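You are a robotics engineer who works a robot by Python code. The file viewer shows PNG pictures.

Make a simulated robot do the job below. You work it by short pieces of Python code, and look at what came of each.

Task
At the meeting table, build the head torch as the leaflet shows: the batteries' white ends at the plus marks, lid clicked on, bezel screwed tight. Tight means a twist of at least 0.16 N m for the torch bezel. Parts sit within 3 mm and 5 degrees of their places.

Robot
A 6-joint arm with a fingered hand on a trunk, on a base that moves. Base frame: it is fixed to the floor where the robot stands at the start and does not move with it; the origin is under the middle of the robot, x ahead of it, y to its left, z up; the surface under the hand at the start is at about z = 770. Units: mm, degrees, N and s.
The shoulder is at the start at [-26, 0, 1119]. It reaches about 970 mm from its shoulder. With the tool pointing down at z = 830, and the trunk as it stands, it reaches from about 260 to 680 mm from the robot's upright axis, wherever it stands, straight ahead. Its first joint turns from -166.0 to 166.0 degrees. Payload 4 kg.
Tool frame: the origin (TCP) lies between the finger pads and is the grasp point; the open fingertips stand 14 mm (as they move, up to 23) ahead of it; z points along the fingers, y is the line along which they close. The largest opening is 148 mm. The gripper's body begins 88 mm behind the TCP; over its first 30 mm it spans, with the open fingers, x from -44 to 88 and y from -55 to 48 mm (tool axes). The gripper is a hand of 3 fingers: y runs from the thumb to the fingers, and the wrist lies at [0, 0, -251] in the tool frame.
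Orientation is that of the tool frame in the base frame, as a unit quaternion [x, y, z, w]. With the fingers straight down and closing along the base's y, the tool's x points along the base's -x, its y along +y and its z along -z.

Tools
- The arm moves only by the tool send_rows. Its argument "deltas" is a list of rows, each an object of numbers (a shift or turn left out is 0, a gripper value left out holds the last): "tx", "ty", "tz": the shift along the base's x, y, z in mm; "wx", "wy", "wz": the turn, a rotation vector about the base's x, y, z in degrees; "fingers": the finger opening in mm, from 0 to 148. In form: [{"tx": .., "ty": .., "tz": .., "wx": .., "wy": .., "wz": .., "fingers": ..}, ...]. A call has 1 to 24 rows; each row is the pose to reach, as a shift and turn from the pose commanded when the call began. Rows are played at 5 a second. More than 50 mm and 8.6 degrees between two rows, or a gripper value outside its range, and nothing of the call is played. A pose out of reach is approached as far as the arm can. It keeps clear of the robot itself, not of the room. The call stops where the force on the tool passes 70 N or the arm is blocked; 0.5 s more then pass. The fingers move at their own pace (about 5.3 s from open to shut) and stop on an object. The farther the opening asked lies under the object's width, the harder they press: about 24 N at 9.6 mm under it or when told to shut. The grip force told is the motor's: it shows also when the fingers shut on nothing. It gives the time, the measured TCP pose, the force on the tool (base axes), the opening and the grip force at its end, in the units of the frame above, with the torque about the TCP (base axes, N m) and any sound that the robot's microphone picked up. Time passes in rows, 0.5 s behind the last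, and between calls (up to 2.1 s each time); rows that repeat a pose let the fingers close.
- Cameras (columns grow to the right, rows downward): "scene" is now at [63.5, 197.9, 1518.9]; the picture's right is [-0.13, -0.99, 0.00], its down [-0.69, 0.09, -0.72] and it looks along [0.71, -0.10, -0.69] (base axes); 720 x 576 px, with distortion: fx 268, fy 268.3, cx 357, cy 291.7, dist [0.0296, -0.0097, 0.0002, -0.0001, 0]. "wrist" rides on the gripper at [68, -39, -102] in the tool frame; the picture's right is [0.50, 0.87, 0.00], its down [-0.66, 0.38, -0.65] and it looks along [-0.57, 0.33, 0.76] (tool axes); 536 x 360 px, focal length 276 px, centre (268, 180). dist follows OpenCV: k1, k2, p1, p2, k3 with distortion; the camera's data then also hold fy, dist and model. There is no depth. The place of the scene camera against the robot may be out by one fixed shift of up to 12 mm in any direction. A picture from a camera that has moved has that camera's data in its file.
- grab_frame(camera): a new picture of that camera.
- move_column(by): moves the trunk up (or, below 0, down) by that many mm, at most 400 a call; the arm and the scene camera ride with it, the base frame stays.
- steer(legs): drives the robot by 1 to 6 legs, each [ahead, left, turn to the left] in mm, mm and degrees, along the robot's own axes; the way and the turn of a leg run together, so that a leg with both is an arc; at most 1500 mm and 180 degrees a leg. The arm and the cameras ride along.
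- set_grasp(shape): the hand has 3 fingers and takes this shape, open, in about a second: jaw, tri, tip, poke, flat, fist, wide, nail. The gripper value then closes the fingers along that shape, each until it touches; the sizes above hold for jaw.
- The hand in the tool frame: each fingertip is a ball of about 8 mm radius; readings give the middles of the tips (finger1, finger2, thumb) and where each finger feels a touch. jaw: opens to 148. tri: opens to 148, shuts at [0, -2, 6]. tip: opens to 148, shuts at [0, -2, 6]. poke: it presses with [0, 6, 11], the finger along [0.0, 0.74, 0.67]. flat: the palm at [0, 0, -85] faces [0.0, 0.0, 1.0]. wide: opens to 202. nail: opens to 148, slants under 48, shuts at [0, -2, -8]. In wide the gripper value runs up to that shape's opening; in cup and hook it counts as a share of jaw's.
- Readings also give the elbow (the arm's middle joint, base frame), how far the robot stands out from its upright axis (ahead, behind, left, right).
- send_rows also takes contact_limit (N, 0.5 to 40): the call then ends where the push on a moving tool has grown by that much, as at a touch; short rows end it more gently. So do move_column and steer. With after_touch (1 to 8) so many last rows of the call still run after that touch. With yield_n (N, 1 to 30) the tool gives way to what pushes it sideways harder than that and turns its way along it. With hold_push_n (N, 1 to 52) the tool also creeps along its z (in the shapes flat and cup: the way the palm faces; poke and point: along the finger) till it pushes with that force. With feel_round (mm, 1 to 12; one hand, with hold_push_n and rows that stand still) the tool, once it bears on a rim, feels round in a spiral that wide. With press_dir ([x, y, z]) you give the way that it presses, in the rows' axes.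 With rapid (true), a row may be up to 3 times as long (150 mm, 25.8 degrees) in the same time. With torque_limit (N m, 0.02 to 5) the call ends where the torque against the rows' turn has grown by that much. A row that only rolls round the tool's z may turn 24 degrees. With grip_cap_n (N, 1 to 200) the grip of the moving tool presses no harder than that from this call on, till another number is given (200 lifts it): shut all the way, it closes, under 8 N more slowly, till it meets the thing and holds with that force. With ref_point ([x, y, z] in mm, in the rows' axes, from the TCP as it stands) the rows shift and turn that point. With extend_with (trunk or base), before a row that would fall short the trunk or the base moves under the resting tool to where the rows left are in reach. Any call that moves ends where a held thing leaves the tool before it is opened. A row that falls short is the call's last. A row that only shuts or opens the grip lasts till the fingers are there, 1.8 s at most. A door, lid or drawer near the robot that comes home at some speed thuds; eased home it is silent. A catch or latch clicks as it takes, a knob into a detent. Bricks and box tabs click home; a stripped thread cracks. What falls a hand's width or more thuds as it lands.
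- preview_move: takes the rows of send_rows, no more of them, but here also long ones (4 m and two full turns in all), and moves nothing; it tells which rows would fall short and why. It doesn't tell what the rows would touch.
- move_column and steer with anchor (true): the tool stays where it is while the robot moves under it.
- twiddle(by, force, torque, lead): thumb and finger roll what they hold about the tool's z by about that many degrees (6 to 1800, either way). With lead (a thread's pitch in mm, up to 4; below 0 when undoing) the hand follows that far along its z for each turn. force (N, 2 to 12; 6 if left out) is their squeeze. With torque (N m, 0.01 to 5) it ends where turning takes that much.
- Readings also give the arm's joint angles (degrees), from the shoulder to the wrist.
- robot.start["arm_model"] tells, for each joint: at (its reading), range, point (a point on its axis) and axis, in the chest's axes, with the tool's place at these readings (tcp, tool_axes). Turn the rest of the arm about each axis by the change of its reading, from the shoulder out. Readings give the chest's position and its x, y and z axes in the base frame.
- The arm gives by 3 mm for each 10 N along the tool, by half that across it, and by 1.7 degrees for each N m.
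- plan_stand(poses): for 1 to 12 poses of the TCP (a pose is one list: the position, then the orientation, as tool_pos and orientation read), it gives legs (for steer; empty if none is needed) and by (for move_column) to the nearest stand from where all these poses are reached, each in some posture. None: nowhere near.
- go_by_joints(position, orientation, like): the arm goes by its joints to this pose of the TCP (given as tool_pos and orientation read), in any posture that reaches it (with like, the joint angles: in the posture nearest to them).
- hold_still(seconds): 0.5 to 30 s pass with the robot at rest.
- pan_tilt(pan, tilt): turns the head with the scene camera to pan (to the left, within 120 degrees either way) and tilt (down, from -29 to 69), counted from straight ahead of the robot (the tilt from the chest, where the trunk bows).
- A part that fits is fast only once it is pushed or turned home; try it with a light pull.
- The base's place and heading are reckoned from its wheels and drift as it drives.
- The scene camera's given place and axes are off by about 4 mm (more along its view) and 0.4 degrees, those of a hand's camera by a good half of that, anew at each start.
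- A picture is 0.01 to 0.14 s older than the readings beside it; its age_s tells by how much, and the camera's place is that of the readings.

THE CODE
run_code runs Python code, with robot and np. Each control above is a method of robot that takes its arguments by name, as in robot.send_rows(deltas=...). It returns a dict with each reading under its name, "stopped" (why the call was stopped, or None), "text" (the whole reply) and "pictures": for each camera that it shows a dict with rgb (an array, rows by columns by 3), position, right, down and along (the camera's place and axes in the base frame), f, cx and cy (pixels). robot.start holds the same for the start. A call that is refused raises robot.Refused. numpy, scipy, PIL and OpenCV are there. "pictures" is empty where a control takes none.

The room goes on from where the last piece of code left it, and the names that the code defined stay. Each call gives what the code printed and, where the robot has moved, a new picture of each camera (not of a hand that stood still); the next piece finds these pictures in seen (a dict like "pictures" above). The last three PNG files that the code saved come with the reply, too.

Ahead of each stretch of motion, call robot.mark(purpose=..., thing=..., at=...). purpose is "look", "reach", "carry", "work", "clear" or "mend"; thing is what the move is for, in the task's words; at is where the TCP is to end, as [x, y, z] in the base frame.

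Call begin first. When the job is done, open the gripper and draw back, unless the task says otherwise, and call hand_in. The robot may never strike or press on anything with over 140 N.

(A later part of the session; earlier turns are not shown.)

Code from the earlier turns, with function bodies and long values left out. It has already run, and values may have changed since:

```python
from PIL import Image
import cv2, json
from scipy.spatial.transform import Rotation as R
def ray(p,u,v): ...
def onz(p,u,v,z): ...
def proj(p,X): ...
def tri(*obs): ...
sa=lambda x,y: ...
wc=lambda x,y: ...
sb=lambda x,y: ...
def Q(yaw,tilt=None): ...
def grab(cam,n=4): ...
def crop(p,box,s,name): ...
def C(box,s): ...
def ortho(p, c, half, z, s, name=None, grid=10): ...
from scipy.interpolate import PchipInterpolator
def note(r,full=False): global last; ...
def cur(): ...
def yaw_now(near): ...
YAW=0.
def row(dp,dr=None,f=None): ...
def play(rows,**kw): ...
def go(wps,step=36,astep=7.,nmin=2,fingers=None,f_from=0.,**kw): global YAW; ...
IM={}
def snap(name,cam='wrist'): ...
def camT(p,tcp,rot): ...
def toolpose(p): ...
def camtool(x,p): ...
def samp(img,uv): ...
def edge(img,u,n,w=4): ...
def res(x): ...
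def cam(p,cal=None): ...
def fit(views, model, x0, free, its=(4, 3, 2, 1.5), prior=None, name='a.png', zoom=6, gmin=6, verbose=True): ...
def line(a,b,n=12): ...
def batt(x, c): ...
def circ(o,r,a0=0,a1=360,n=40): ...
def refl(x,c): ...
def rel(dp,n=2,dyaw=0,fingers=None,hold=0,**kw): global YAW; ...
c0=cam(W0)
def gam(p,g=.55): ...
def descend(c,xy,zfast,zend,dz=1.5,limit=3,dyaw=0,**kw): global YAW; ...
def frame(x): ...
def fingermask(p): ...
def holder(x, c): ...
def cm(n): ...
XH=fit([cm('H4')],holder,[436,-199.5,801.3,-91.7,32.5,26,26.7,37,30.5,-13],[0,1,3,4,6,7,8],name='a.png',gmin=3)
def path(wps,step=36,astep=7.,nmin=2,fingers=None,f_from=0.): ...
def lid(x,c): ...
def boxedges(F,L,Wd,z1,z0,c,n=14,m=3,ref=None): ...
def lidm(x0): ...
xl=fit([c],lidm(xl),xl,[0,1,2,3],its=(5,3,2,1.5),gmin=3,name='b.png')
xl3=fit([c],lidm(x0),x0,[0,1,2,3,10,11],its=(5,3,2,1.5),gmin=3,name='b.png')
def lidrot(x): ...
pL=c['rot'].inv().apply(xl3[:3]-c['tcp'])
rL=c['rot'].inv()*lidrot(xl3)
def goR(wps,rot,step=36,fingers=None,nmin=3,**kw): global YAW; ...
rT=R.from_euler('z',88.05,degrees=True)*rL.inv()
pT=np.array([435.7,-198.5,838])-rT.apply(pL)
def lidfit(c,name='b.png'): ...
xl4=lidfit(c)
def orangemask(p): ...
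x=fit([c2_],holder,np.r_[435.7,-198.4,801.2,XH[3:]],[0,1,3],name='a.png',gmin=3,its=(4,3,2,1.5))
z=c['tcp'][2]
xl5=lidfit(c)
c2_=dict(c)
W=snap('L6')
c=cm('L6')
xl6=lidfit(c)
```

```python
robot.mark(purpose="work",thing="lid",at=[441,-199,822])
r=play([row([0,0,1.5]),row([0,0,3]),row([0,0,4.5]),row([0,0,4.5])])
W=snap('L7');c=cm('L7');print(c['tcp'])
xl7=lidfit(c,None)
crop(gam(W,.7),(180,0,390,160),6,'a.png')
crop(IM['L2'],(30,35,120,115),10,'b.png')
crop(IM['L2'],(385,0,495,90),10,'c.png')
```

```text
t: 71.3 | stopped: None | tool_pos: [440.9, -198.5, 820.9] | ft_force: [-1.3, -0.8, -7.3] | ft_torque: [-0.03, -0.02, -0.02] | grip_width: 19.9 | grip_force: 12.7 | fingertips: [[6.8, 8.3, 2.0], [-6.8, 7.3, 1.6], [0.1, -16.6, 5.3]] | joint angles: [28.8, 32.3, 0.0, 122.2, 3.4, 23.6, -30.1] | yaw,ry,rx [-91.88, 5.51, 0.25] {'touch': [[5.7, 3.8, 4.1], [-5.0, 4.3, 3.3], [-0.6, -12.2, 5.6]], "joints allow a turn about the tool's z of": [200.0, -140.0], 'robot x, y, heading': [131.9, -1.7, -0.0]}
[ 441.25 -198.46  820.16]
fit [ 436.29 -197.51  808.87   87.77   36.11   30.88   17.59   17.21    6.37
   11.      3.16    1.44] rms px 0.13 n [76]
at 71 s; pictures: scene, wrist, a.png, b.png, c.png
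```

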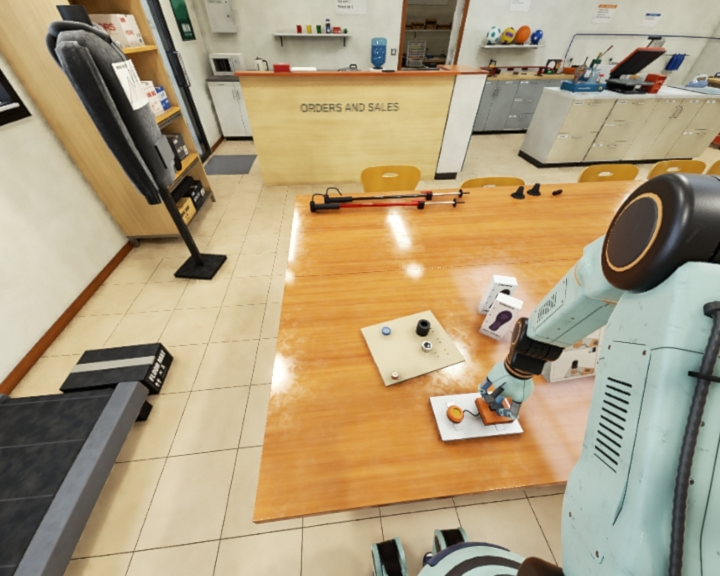

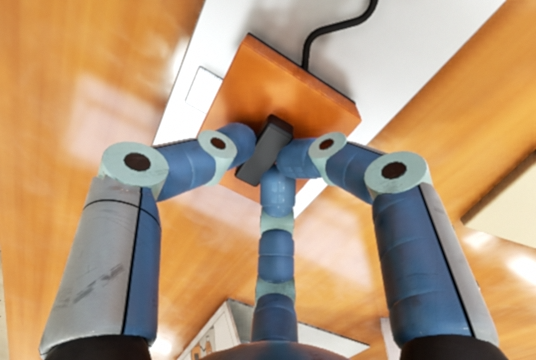

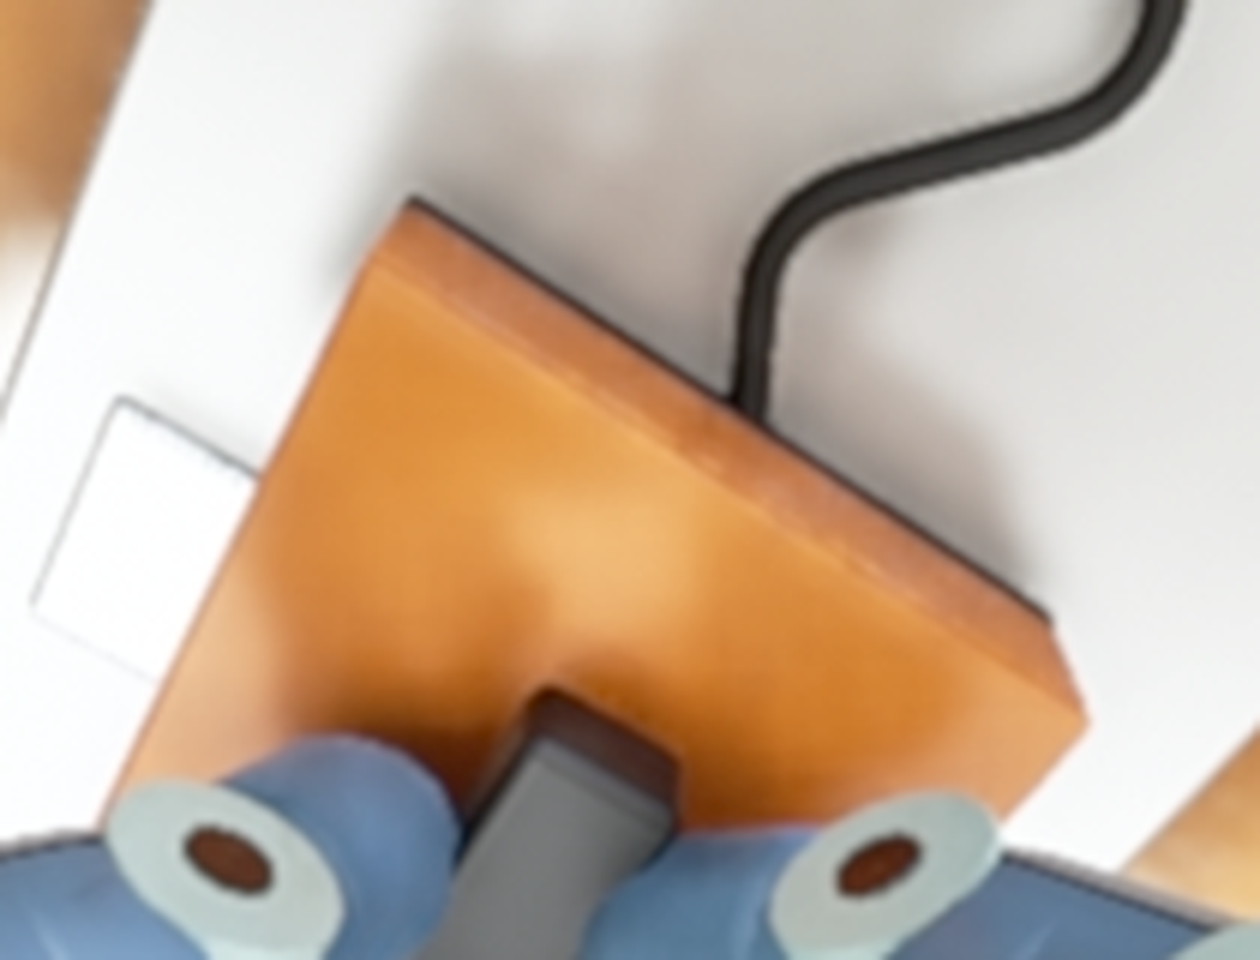

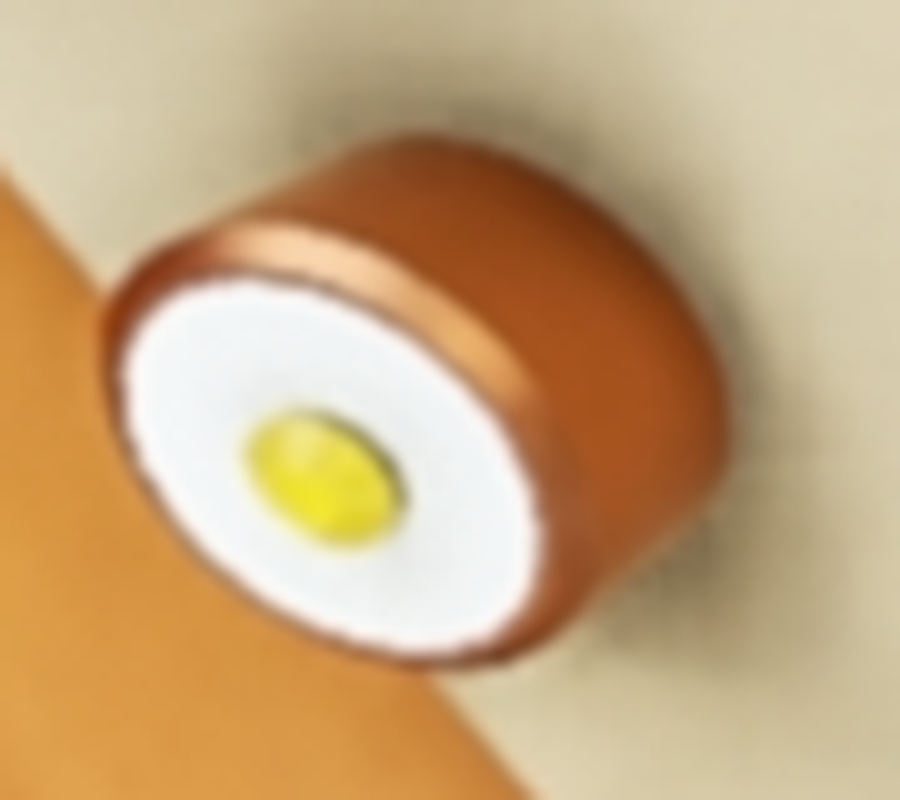

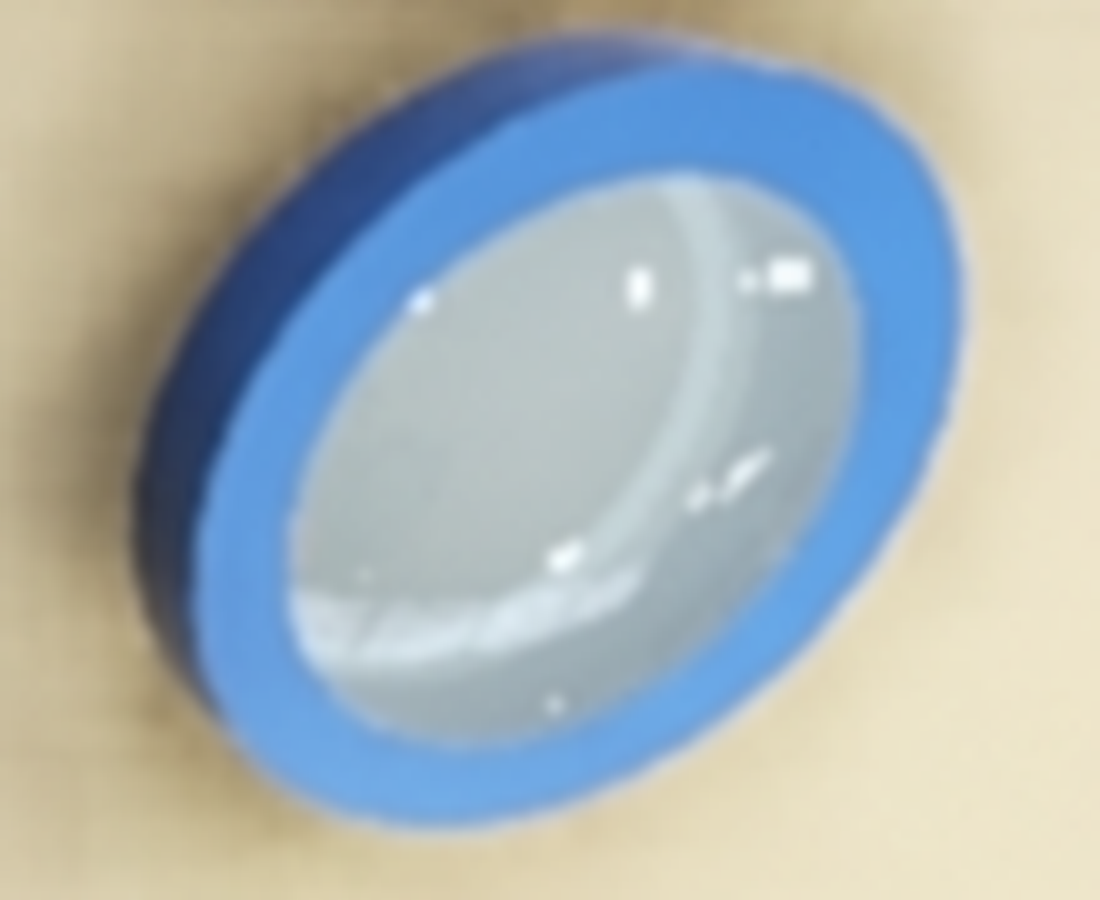

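```python
def cyl(x,c):
    # top centre, r, inner r, height, tilt x, tilt y, chamfer
    o=x[:3];r_,ri,H=x[3:6];ro=R.from_rotvec([x[6],x[7],0],degrees=True);ch=x[8]
    v=ro.inv().apply(c['position']-o);az=np.degrees(np.arctan2(v[1],v[0]));th=np.degrees(np.arccos(min(r_/np.hypot(v[0],v[1]),.9)))
    out=[circ([0,0,0],ri,0,350,36),circ([0,0,-H],r_,az-th+8,az+th-8,20),circ([0,0,-ch*.5],r_-ch*.2,az+th+5,az+360-th-5,24)]
    if ch==0: out.append(circ([0,0,0],r_,az-th+8,az+th-8,16))
    for k in(1,-1):
        e=r_*np.array([np.cos(np.radians(az+k*th)),np.sin(np.radians(az+k*th)),0]);out.append(line(e+[0,0,-1.5],e+[0,0,-H+1],6))
    return [o+ro.apply(L) for L in out]
def cn(n): return gam(cam(IM[n]),.8)
xled=fit([cn('L2'),cn('A2')],cyl,[570,35,793,10,8,14,0,0,1],range(6),its=(5,4,3,2,1.5),gmin=3,name='a.png')
xlens=fit([cn('L2'),cn('W1')],cyl,[729,23,787,15,11,8,0,0,0],range(6),its=(7,5,4,3,2,1.5),gmin=3,name='b.png')
xbez=fit([cn('A4'),cm('L1')],cyl,[714,-97,824,20.5,11,45,0,0,0],range(6),its=(7,5,4,3,2,1.5),gmin=3,name='c.png')
```

```text
fit [570.15  33.19 795.03   9.55   8.42  14.44   0.     0.     1.  ] rms px 0.34 n [92, 92]
fit [727.14  26.15 791.17  13.79  10.21  -0.04   0.     0.     0.  ] rms px 0.35 n [97, 108]
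fit [716.54 -97.11 821.32  20.45  11.8   42.74   0.     0.     0.  ] rms px 0.28 n [108, 93]
at 71 s; pictures: a.png, b.png, c.png
```

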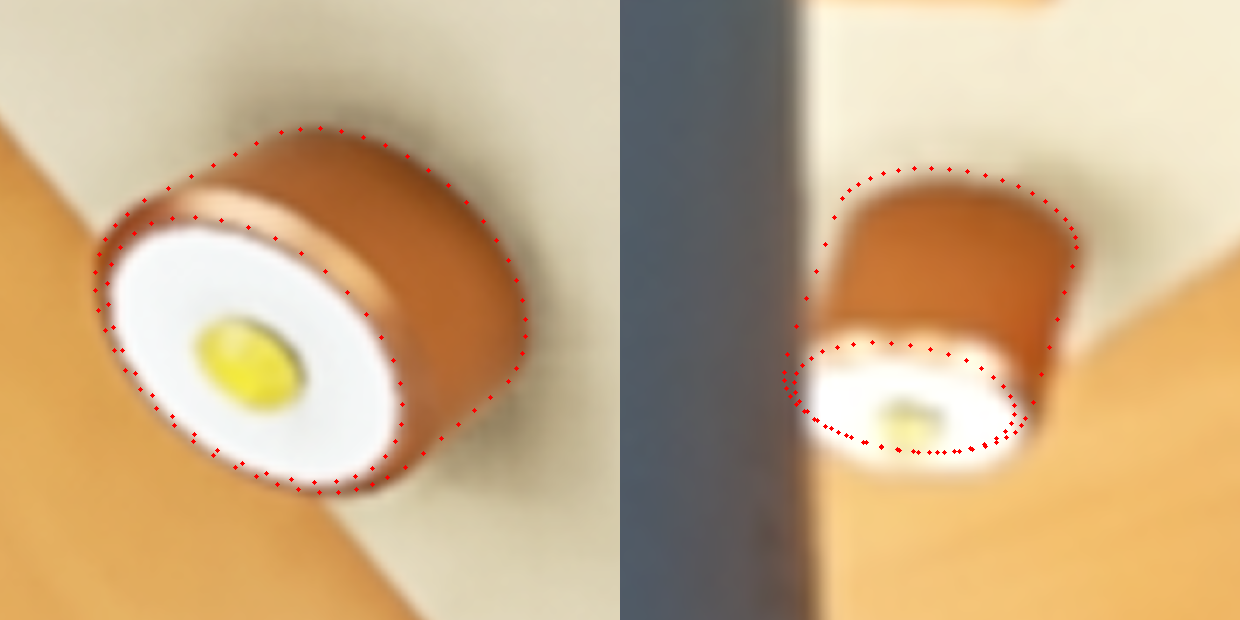

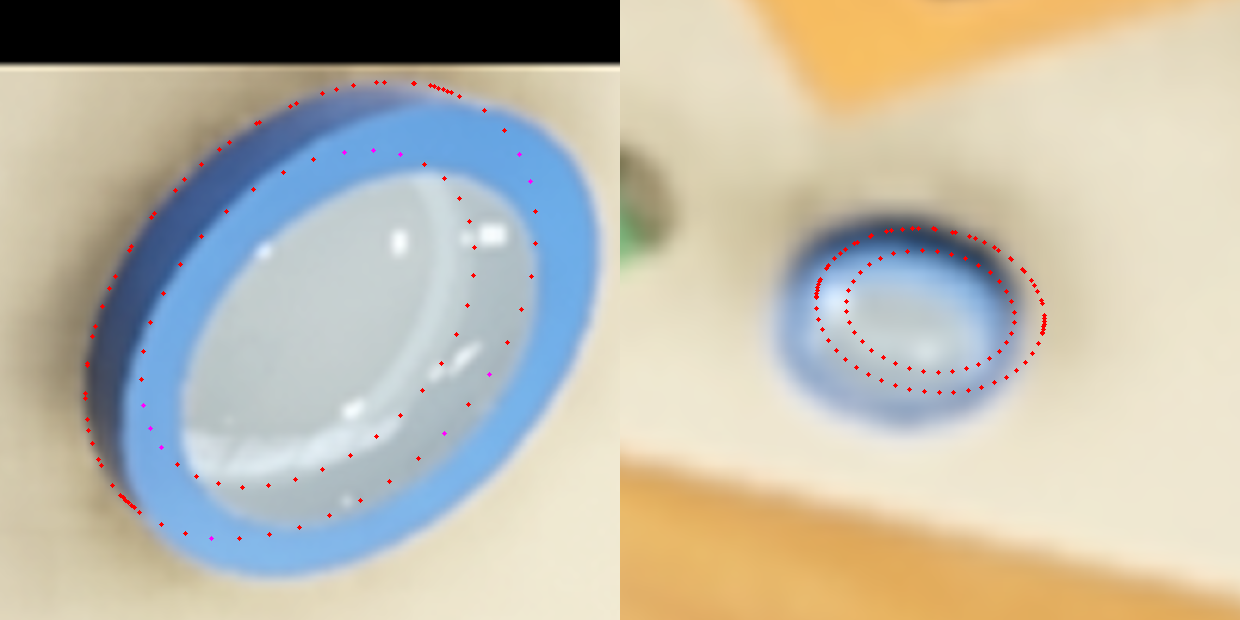

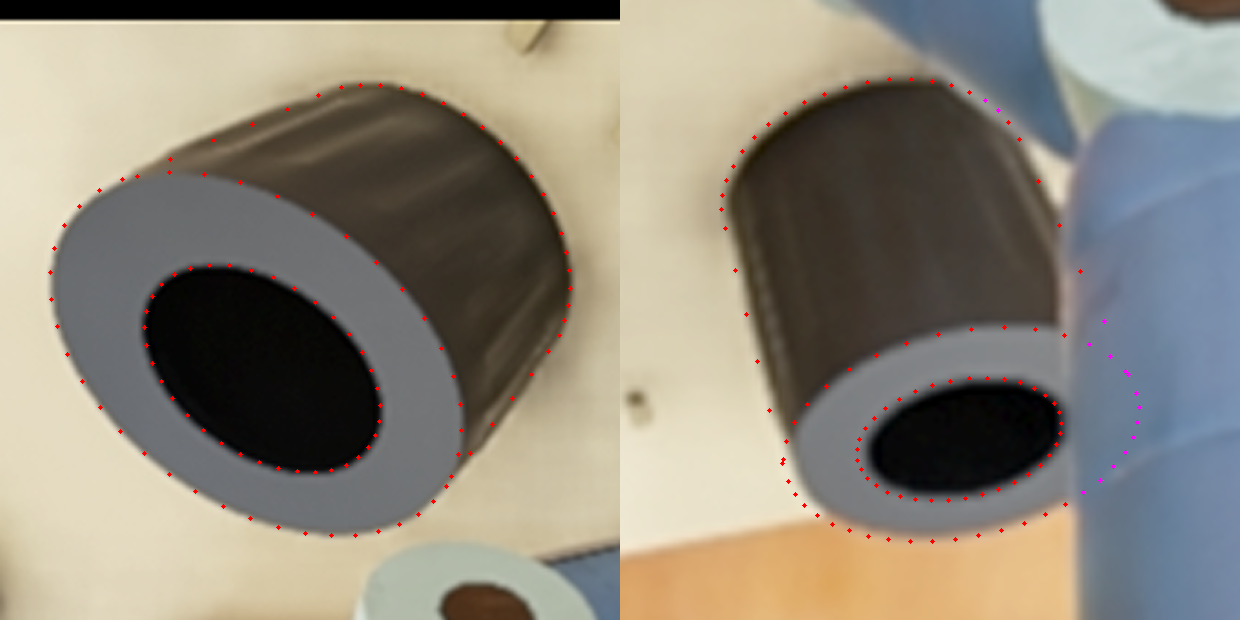

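```python
def tile(items,half,s,name):
    ims=[]
    for n,X in items:
        c=cn(n);u=proj(c,X)[0];d=(np.array(X)-c['position'])@c['along'];h=half*276/d;z=s/(2*h)
        ims.append(cv2.warpAffine(c['rgb'],np.array([[z,0,-(u[0]-h)*z],[0,z,-(u[1]-h)*z]]),(s,s),flags=cv2.INTER_CUBIC))
    k=(len(ims)+1)//2
    Image.fromarray(np.vstack([np.hstack(ims[:k]),np.hstack(ims[k:])])).save(name)
tile([(n,[439,-94.5,800]) for n in('H2','H4','H1','A3','B1','L3')],36,440,'a.png')
tile([(n,[652,-90,790]) for n in('A1','A3','B2','B1')],28,500,'b.png')
xref=fit([cn('A1'),cm('A3')],cyl,[652,-90,799,15,11.6,20,0,0,0],range(6),its=(5,4,3,2,1.5),gmin=2,name='c.png')
```

```text
fit [651.74 -90.46 799.    14.82  11.6   20.11   0.     0.     0.  ] rms px 0.12 n [108, 80]
at 71 s; pictures: a.png, b.png, c.png
```

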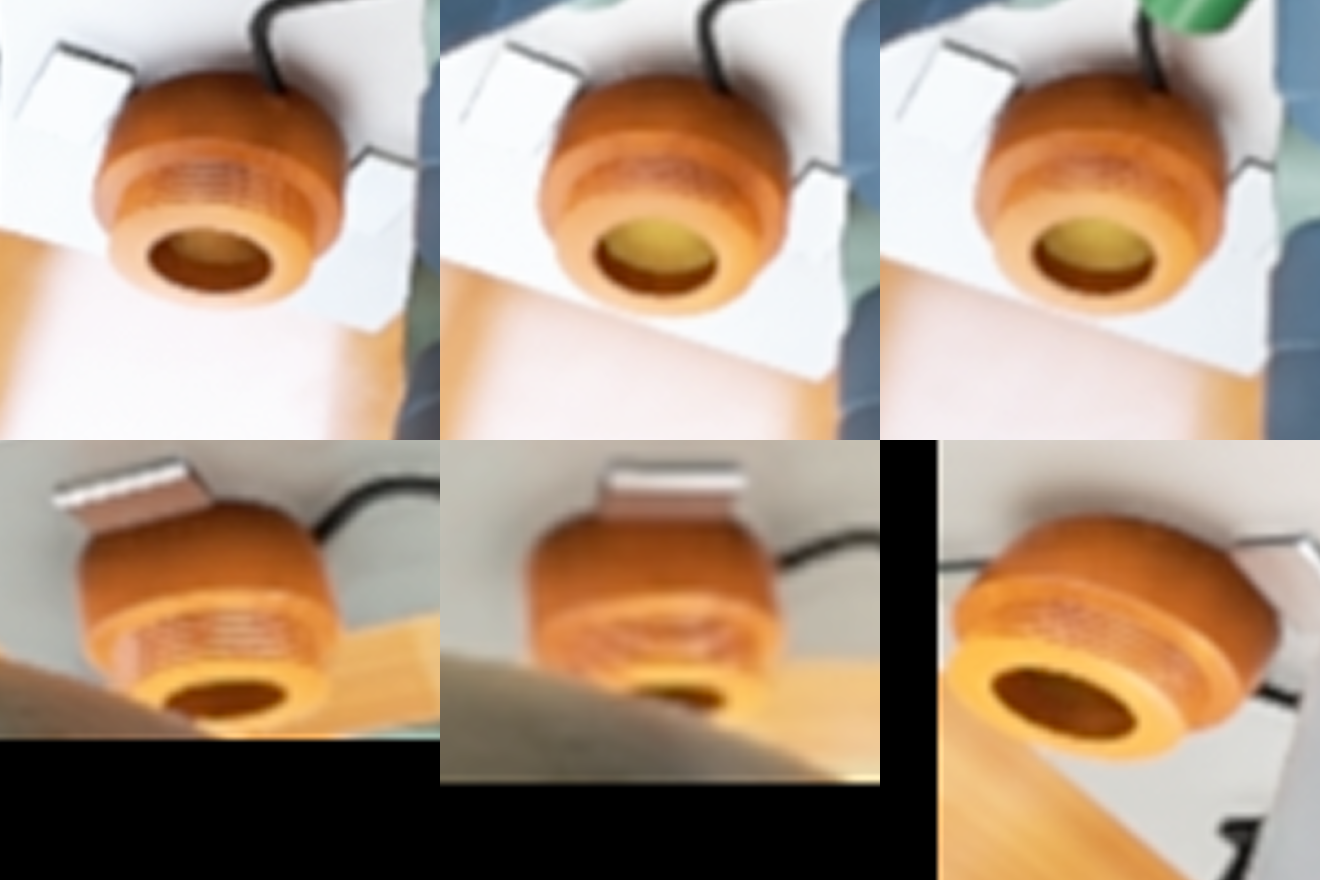

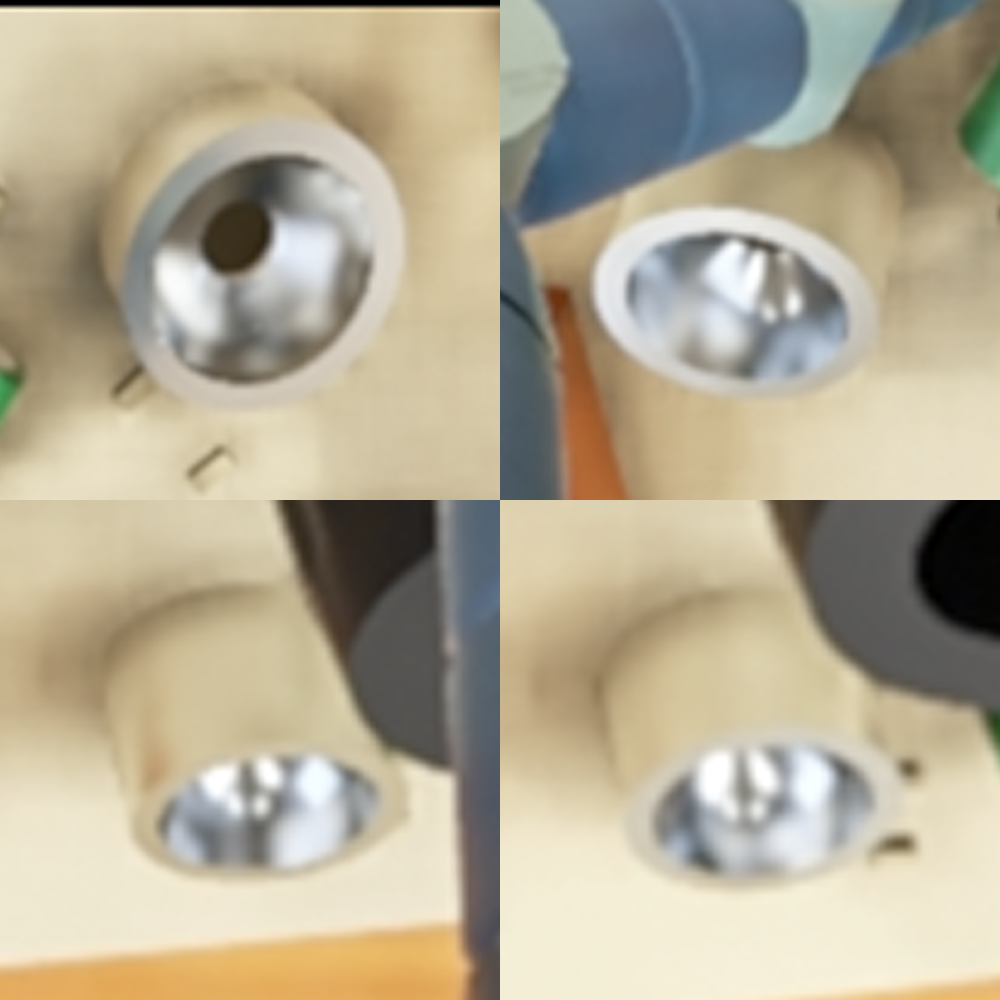

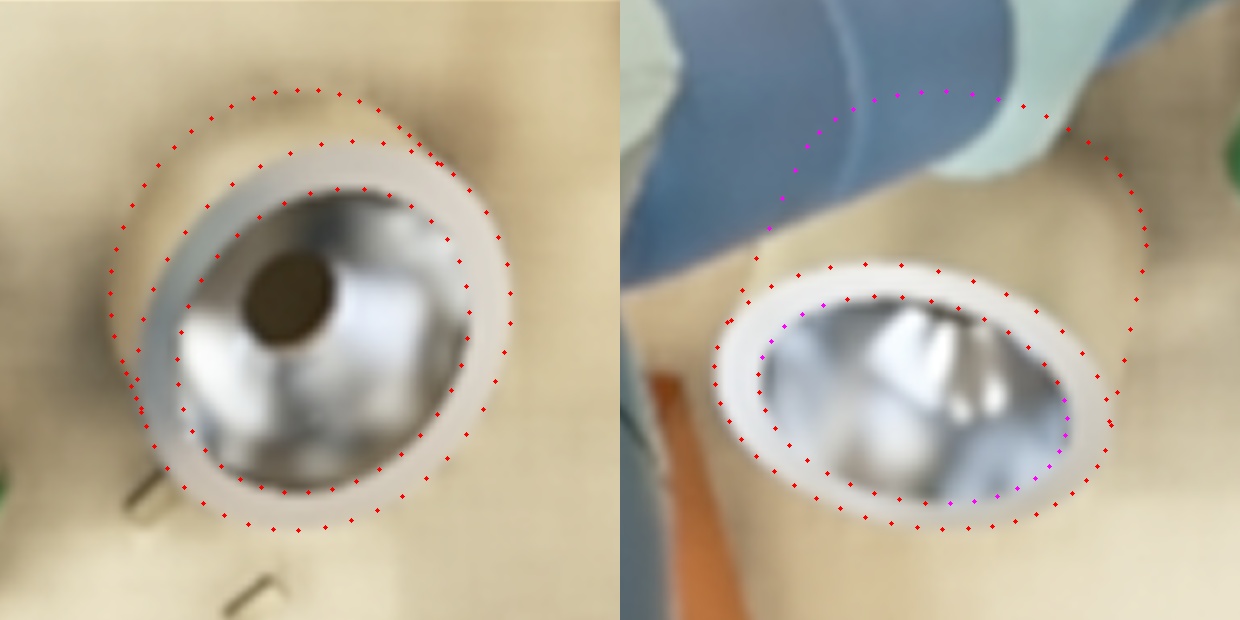

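```python
robot.mark(purpose="clear",thing="lid",at=[441,-199,845])
r=play([row([0,0,-2]),row([0,0,-2],f=26),row([0,0,6]),row([0,0,22])])
W=snap('L8')
robot.mark(purpose="reach",thing="LED",at=[569,33.5,825])
r=goR([(470,-140,866),(545,-5,860),(569,33.5,825)],Q(-92),fingers=32)
W=snap('D1');c=cm('D1');print(c['tcp'],YAW)
xled=fit([c],cyl,[569,33.5,793,9.7,8.2,14.3,0,0,1],[0,1,3,4],its=(7,5,4,3,2,1.5),gmin=3,name='a.png')
crop(gam(IM['L8'],.8),(180,0,390,200),5,'b.png')
```

```text
t: 73.0 | stopped: None | tool_pos: [441.7, -198.5, 844.6] | ft_force: [0.1, 0.8, 0.6] | ft_torque: [0.02, 0.02, 0.0] | grip_width: 27.6 | grip_force: 0.0 | fingertips: [[19.3, 11.4, 6.0], [-18.4, 10.7, 5.2], [0.0, -22.4, 6.3]] | joint angles: [28.9, 28.8, 0.0, 122.5, 3.1, 26.7, -29.8] | yaw,ry,rx [-91.88, 5.51, 0.25] {"joints allow a turn about the tool's z of": [200.0, -140.0], 'robot x, y, heading': [131.8, -1.7, -0.0]}
t: 75.3 | stopped: None | tool_pos: [569.3, 34.0, 824.9] | ft_force: [1.2, -0.5, -0.1] | ft_torque: [0.0, 0.03, 0.02] | grip_width: 32.2 | grip_force: 0.1 | fingertips: [[21.0, 12.2, 5.5], [-20.9, 11.7, 6.0], [0.1, -23.2, 6.0]] | joint angles: [-4.1, 34.7, 0.0, 111.5, -0.8, 26.4, 6.7] | yaw,ry,rx [-91.95, 0.48, 0.17] {"joints allow a turn about the tool's z of": [160.0, -180.0], 'robot x, y, heading': [131.9, -1.7, -0.0]}
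[568.61  35.2  824.22] -91.94550849991921
fit [570.12  34.27 793.     9.32   8.72  14.3    0.     0.     1.  ] rms px 0.24 n [92]
at 75 s; pictures: scene, wrist, a.png, b.png
```

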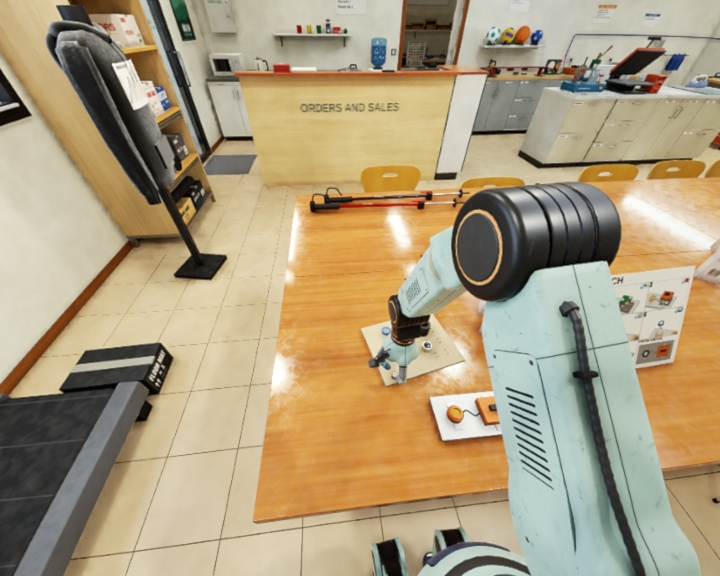

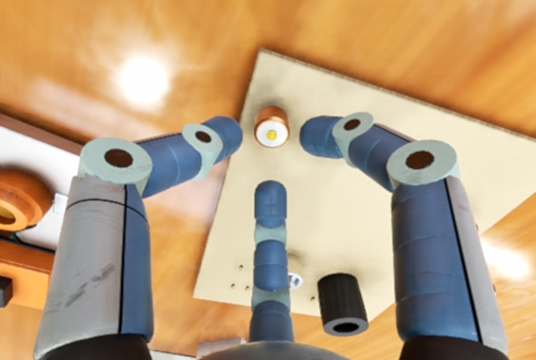

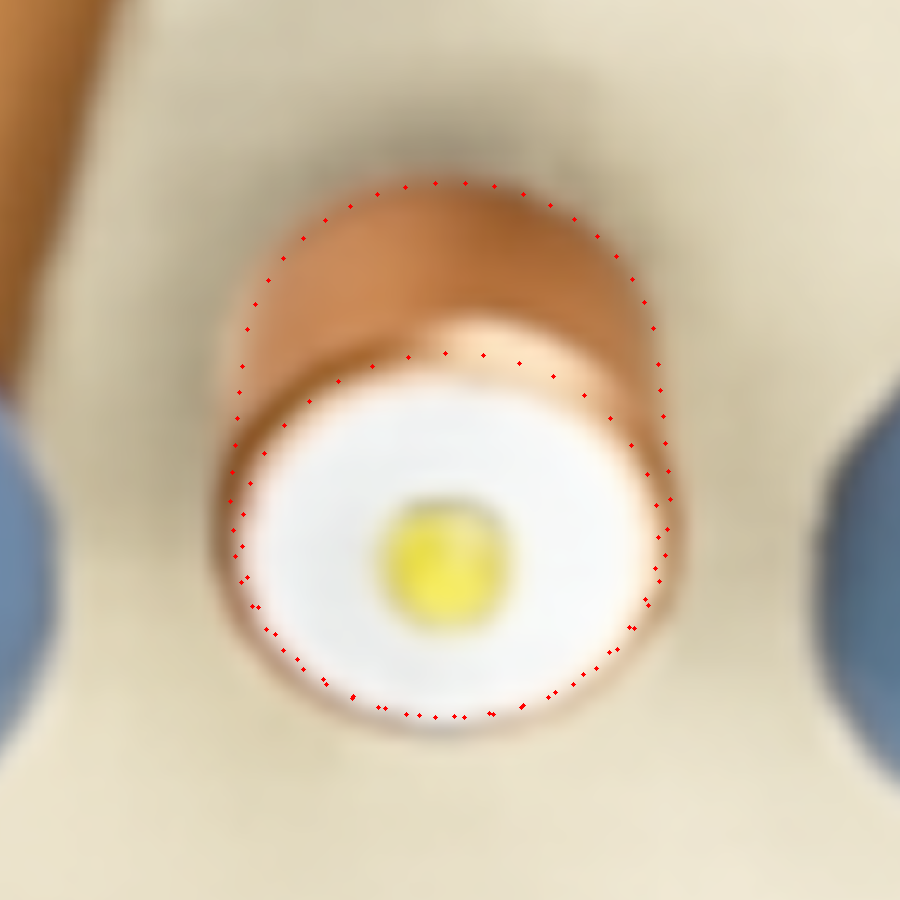

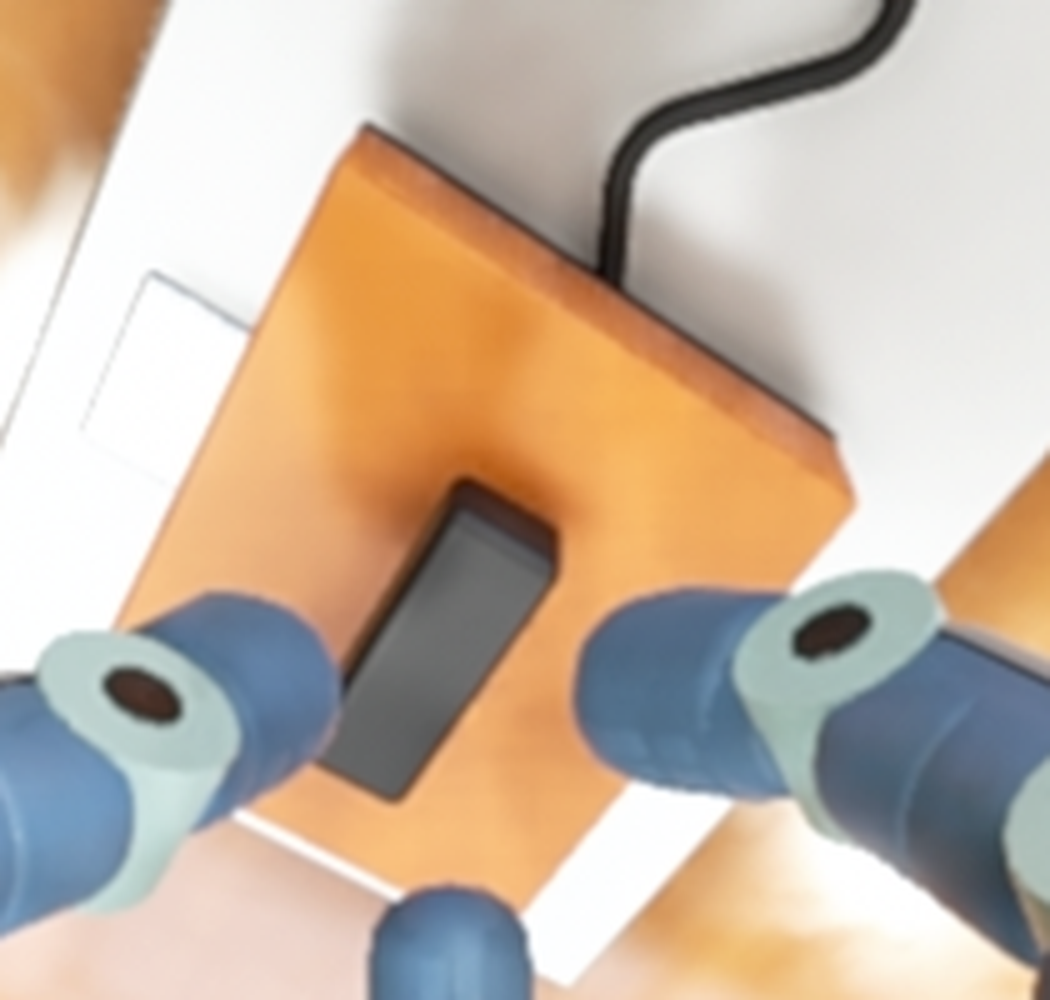

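```python
def down(c,p,fingers=None,**kw):
    d=np.array(p,float)-c['tcp']
    return play([row(d*[.6,.6,.3]),row(d*[1,1,.65]),row(d*[1,1,.9]),row(d)],**kw)
def led(x,c):
    o=x[:3];r_,ri,H=x[3:6];ro=R.from_rotvec([x[6],x[7],0],degrees=True)
    v=ro.inv().apply(c['position']-o);az=np.degrees(np.arctan2(v[1],v[0]));th=82
    return [o+ro.apply(L) for L in [circ([0,0,0],ri,0,350,36),circ([0,0,-H],r_,az-th,az+th,24)]]
xled=fit([c],led,[570.2,34,793,10,8.4,14,0,0,1],[0,1,3,4,5],its=(1.5,1.2),gmin=3,name=None)
robot.mark(purpose="reach",thing="LED",at=[570,34,796])
r=down(c,[569.9,34.1,796.2])
W=snap('D2');c=cm('D2');print(c['tcp'])
x2=fit([c],led,xled,[0,1,2],its=(4,3,2,1.2),gmin=3,name='a.png')
e=c['rot'].inv().apply(x2[:3]-c['tcp']);print(e)
assert np.hypot(e[0],e[1])<2.5 and 1<e[2]<4.6
r=rel([0,0,0],n=1,fingers=10,hold=1,grip_cap_n=8)
robot.mark(purpose="carry",thing="LED",at=[439,-94,840])
r=rel([0,0,30],n=3)
W=snap('D3');c=cm('D3')
x3=fit([c],led,np.r_[c['tcp']+c['rot'].apply(e*[.5,.5,1]),xled[3:]],[0,1,2,6,7],its=(4,3,2,1.2),gmin=3,name='b.png')
print(c['rot'].inv().apply(x3[:3]-c['tcp']))
```

```text
fit [570.24  33.91 793.     9.53   8.59  15.29   0.     0.     1.  ] rms px 0.09 n [60]
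t: 76.3 | stopped: None | tool_pos: [570.3, 31.3, 796.4] | ft_force: [-1.4, -0.1, -0.2] | ft_torque: [0.02, 0.0, -0.05] | grip_width: 32.2 | grip_force: 0.0 | fingertips: [[21.0, 12.2, 5.5], [-20.9, 11.7, 6.0], [0.1, -23.2, 6.0]] | joint angles: [-3.8, 38.5, 0.0, 110.5, -0.7, 23.5, 6.2] | yaw,ry,rx [-91.86, 0.4, 0.09] {"joints allow a turn about the tool's z of": [160.0, -180.0], 'robot x, y, heading': [131.9, -1.7, -0.0]}
[570.77  32.27 795.81]
fit [570.07  33.99 795.4    9.53   8.59  15.29   0.     0.     1.  ] rms px 0.13 n [60]
[ 1.7  -0.75  0.42]
Traceback (most recent call last):
  File "code44", line 15, in <module>
    assert np.hypot(e[0],e[1])<2.5 and 1<e[2]<4.6
           ^^^^^^^^^^^^^^^^^^^^^^^^^^^^^^^^^^^^^^
AssertionError
at 76 s; pictures: scene, wrist, a.png
```

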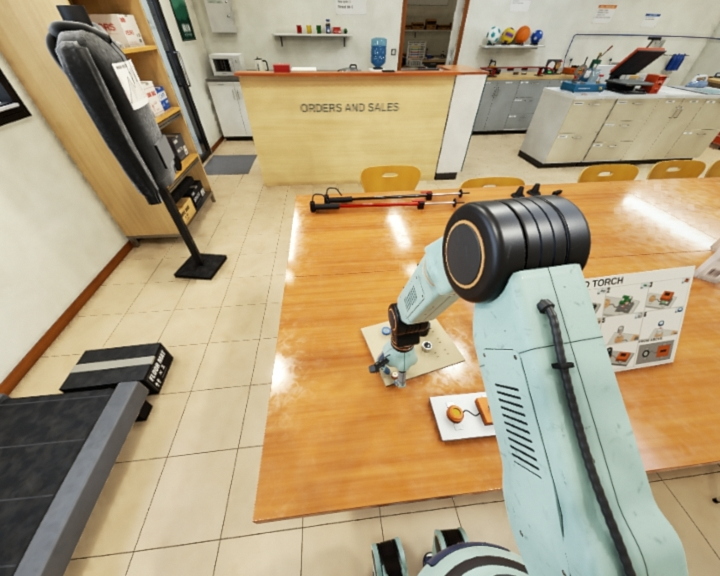

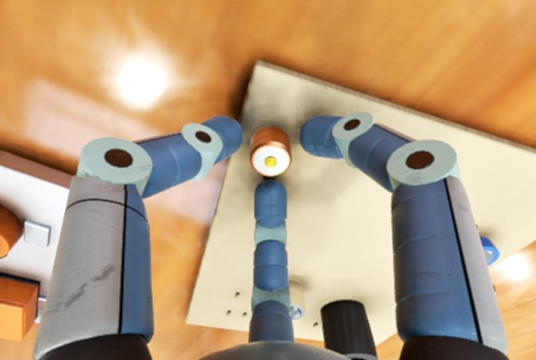

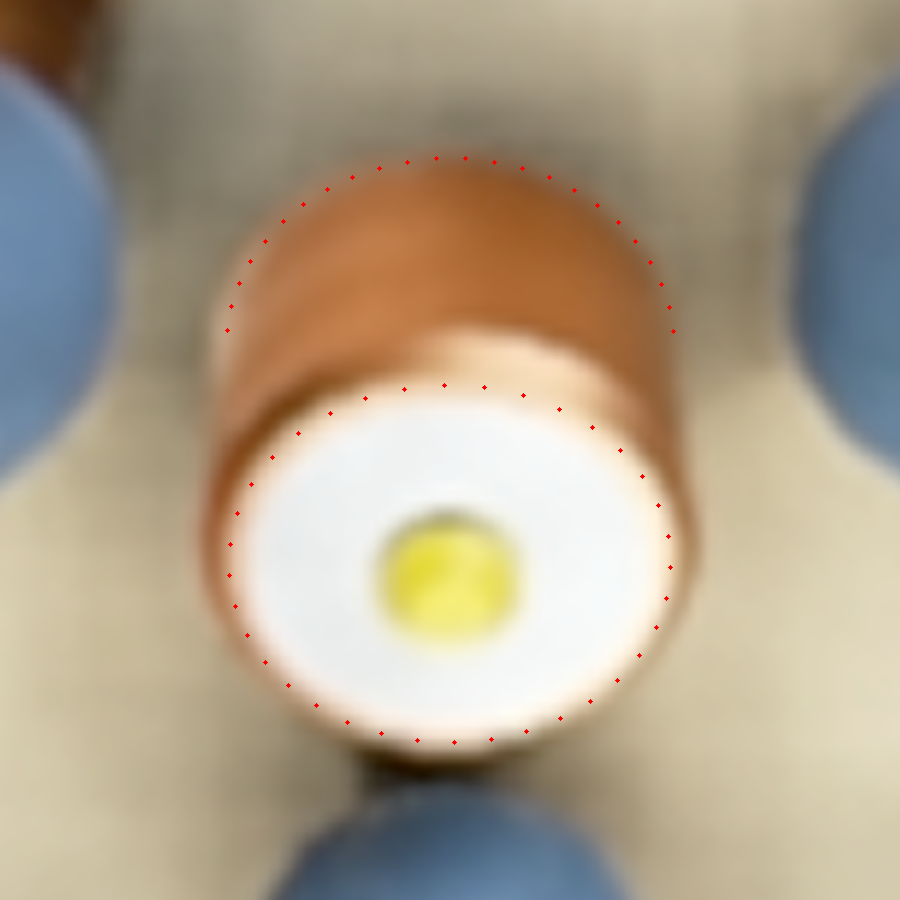

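```python
xled=fit([c],led,[570.5,33,794,9.6,8.55,15.3,0,0,1],[0,1,3,4,5],its=(2,1.2),gmin=3,name=None)
e=c['rot'].inv().apply(xled[:3]-c['tcp']);print(e)
robot.mark(purpose="reach",thing="LED",at=[570,33,797])
r=rel([0,0.4,1],n=1,fingers=10,hold=1,grip_cap_n=8)
robot.mark(purpose="carry",thing="LED",at=[439,-94,840])
r=rel([0,0,30],n=3)
W=snap('D3');c=cm('D3')
x3=fit([c],led,np.r_[c['tcp']+c['rot'].apply([0,0,2.6]),xled[3:]],[0,1,6,7],its=(4,3,2,1.2),gmin=3,name='b.png')
print(c['rot'].inv().apply(x3[:3]-c['tcp']))
```

```text
fit [570.43  33.13 794.     9.99   8.83  14.53   0.     0.     1.  ] rms px 0.15 n [60]
[ 0.84 -0.35  1.81]
t: 77.2 | stopped: None | tool_pos: [570.5, 32.0, 796.8] | ft_force: [0.1, 0.3, 1.1] | ft_torque: [0.01, -0.02, 0.0] | grip_width: 13.8 | grip_force: 6.1 | fingertips: [[13.8, 9.2, 6.9], [-13.7, 8.1, 5.6], [0.3, -15.7, 5.9]] | joint angles: [-3.8, 38.3, 0.0, 110.5, -0.7, 23.6, 6.2] | yaw,ry,rx [-91.86, 0.4, 0.09] {'touch': [[9.8, 5.3, 7.3], [-7.9, 5.8, 7.1], [0.0, -8.7, 7.4]], "joints allow a turn about the tool's z of": [160.0, -180.0], 'robot x, y, heading': [131.9, -1.7, -0.0]}
t: 78.2 | stopped: None | tool_pos: [569.9, 32.2, 827.6] | ft_force: [-0.9, 0.0, -0.9] | ft_torque: [-0.01, -0.02, 0.0] | grip_width: 17.8 | grip_force: 8.1 | fingertips: [[14.4, 8.0, 4.9], [-13.3, 8.1, 5.4], [0.0, -14.8, 5.4]] | joint angles: [-3.9, 34.3, 0.0, 111.4, -0.6, 26.7, 6.2] | yaw,ry,rx [-91.95, 0.24, 0.25] {'touch': [[9.2, 5.3, 5.6], [-7.7, 4.4, 4.9], [0.4, -9.7, 5.2]], "joints allow a turn about the tool's z of": [160.0, -180.0], 'robot x, y, heading': [131.8, -1.7, -0.0]}
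fit [570.09  30.64 824.5    9.99   8.83  14.53  -0.44  -1.33   1.  ] rms px 0.12 n [31]
[-1.22  1.22  2.59]
at 78 s; pictures: scene, wrist, b.png
```

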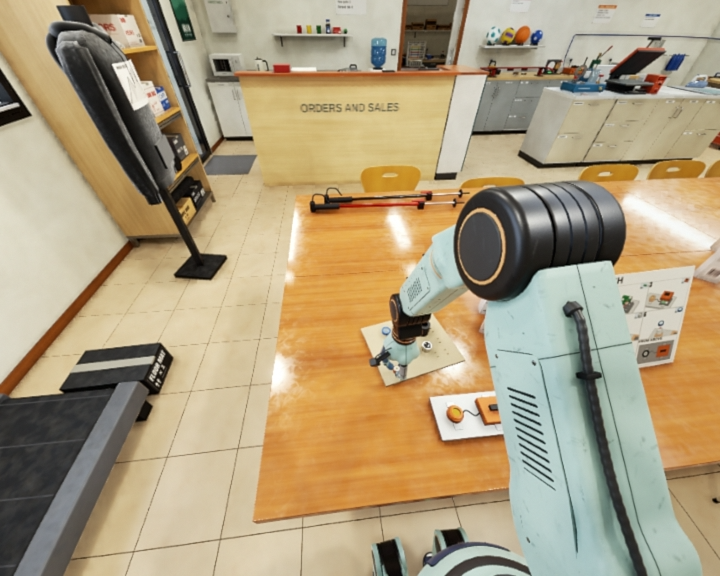

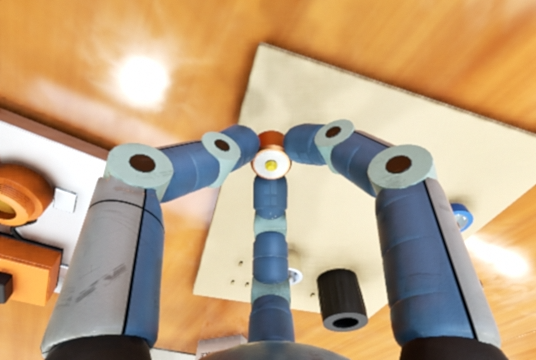

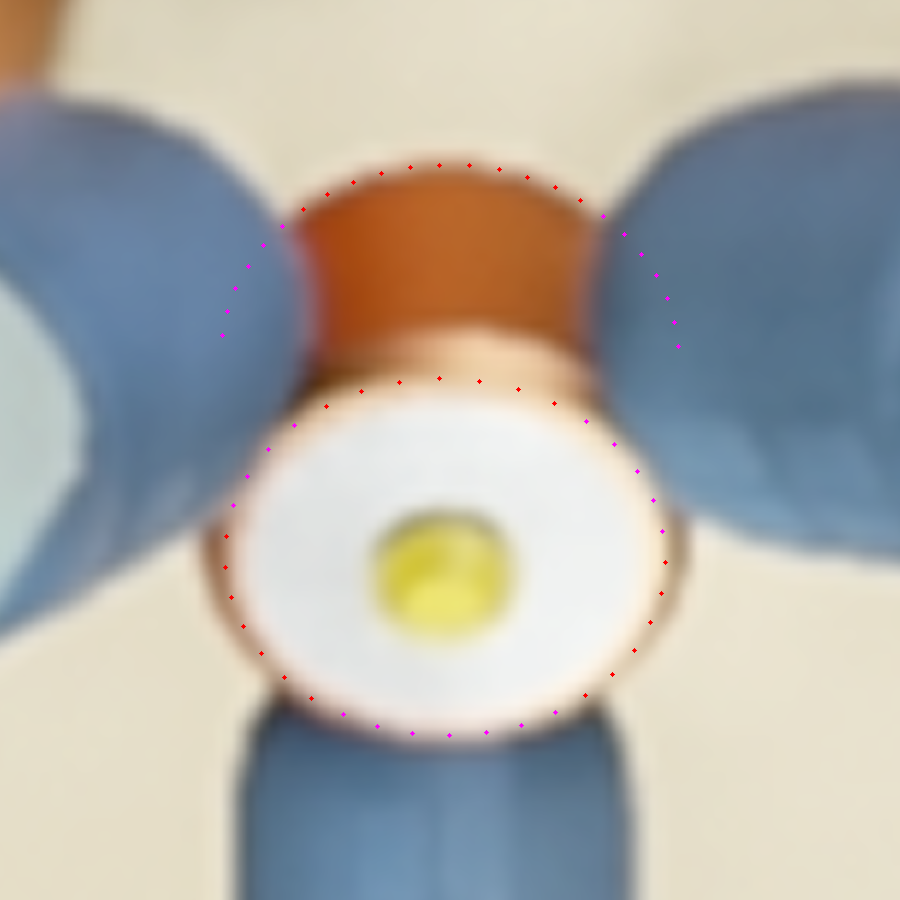

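```python
robot.mark(purpose="carry",thing="LED",at=[439,-94,846])
r=go([(505,-30,853,-92),(439,-93.7,846,-92)])
W=snap('D4');c=cm('D4');print(c['tcp'])
def hous(x,c):
    # neck top centre, hole r, neck r, body r, shoulder dz, base dz
    o=x[:3];v=c['position']-o;az=np.degrees(np.arctan2(v[1],v[0]))
    return [circ(o,x[3],0,350,36),circ(o,x[4],0,350,36),circ(o-[0,0,x[6]],x[5],az-110,az+110,30),circ(o-[0,0,x[7]],x[5],az-70,az+70,24)]
XO=fit([c,cm('H4'),gam(c0,.8)],hous,[439.2,-94.3,807.4,10.2,16.4,20.3,7.5,20],range(8),its=(4,3,2,1.5),gmin=2,name='a.png')
crop(gam(W,.8),(220,80,330,190),9,'b.png')
```

```text
t: 79.9 | stopped: None | tool_pos: [439.1, -94.1, 847.1] | ft_force: [0.1, 0.6, 0.0] | ft_torque: [-0.02, 0.01, 0.0] | grip_width: 17.2 | grip_force: 8.1 | fingertips: [[14.4, 8.0, 4.9], [-13.3, 8.1, 5.4], [0.0, -14.8, 5.4]] | joint angles: [15.6, 22.9, 0.0, 134.8, 8.2, 14.9, -21.0] | yaw,ry,rx [-92.27, 0.08, -0.08] {'touch': [[8.5, 4.5, 5.0], [-8.5, 4.3, 5.0], [0.1, -10.4, 5.1]], "joints allow a turn about the tool's z of": [190.0, -150.0], 'robot x, y, heading': [131.9, -1.7, -0.0]}
[438.88 -93.65 846.59]
fit [439.37 -94.94 808.     9.99  16.54  20.49   8.45  20.58] rms px 0.24 n [100, 126, 126]
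at 80 s; pictures: scene, wrist, a.png, b.png
```

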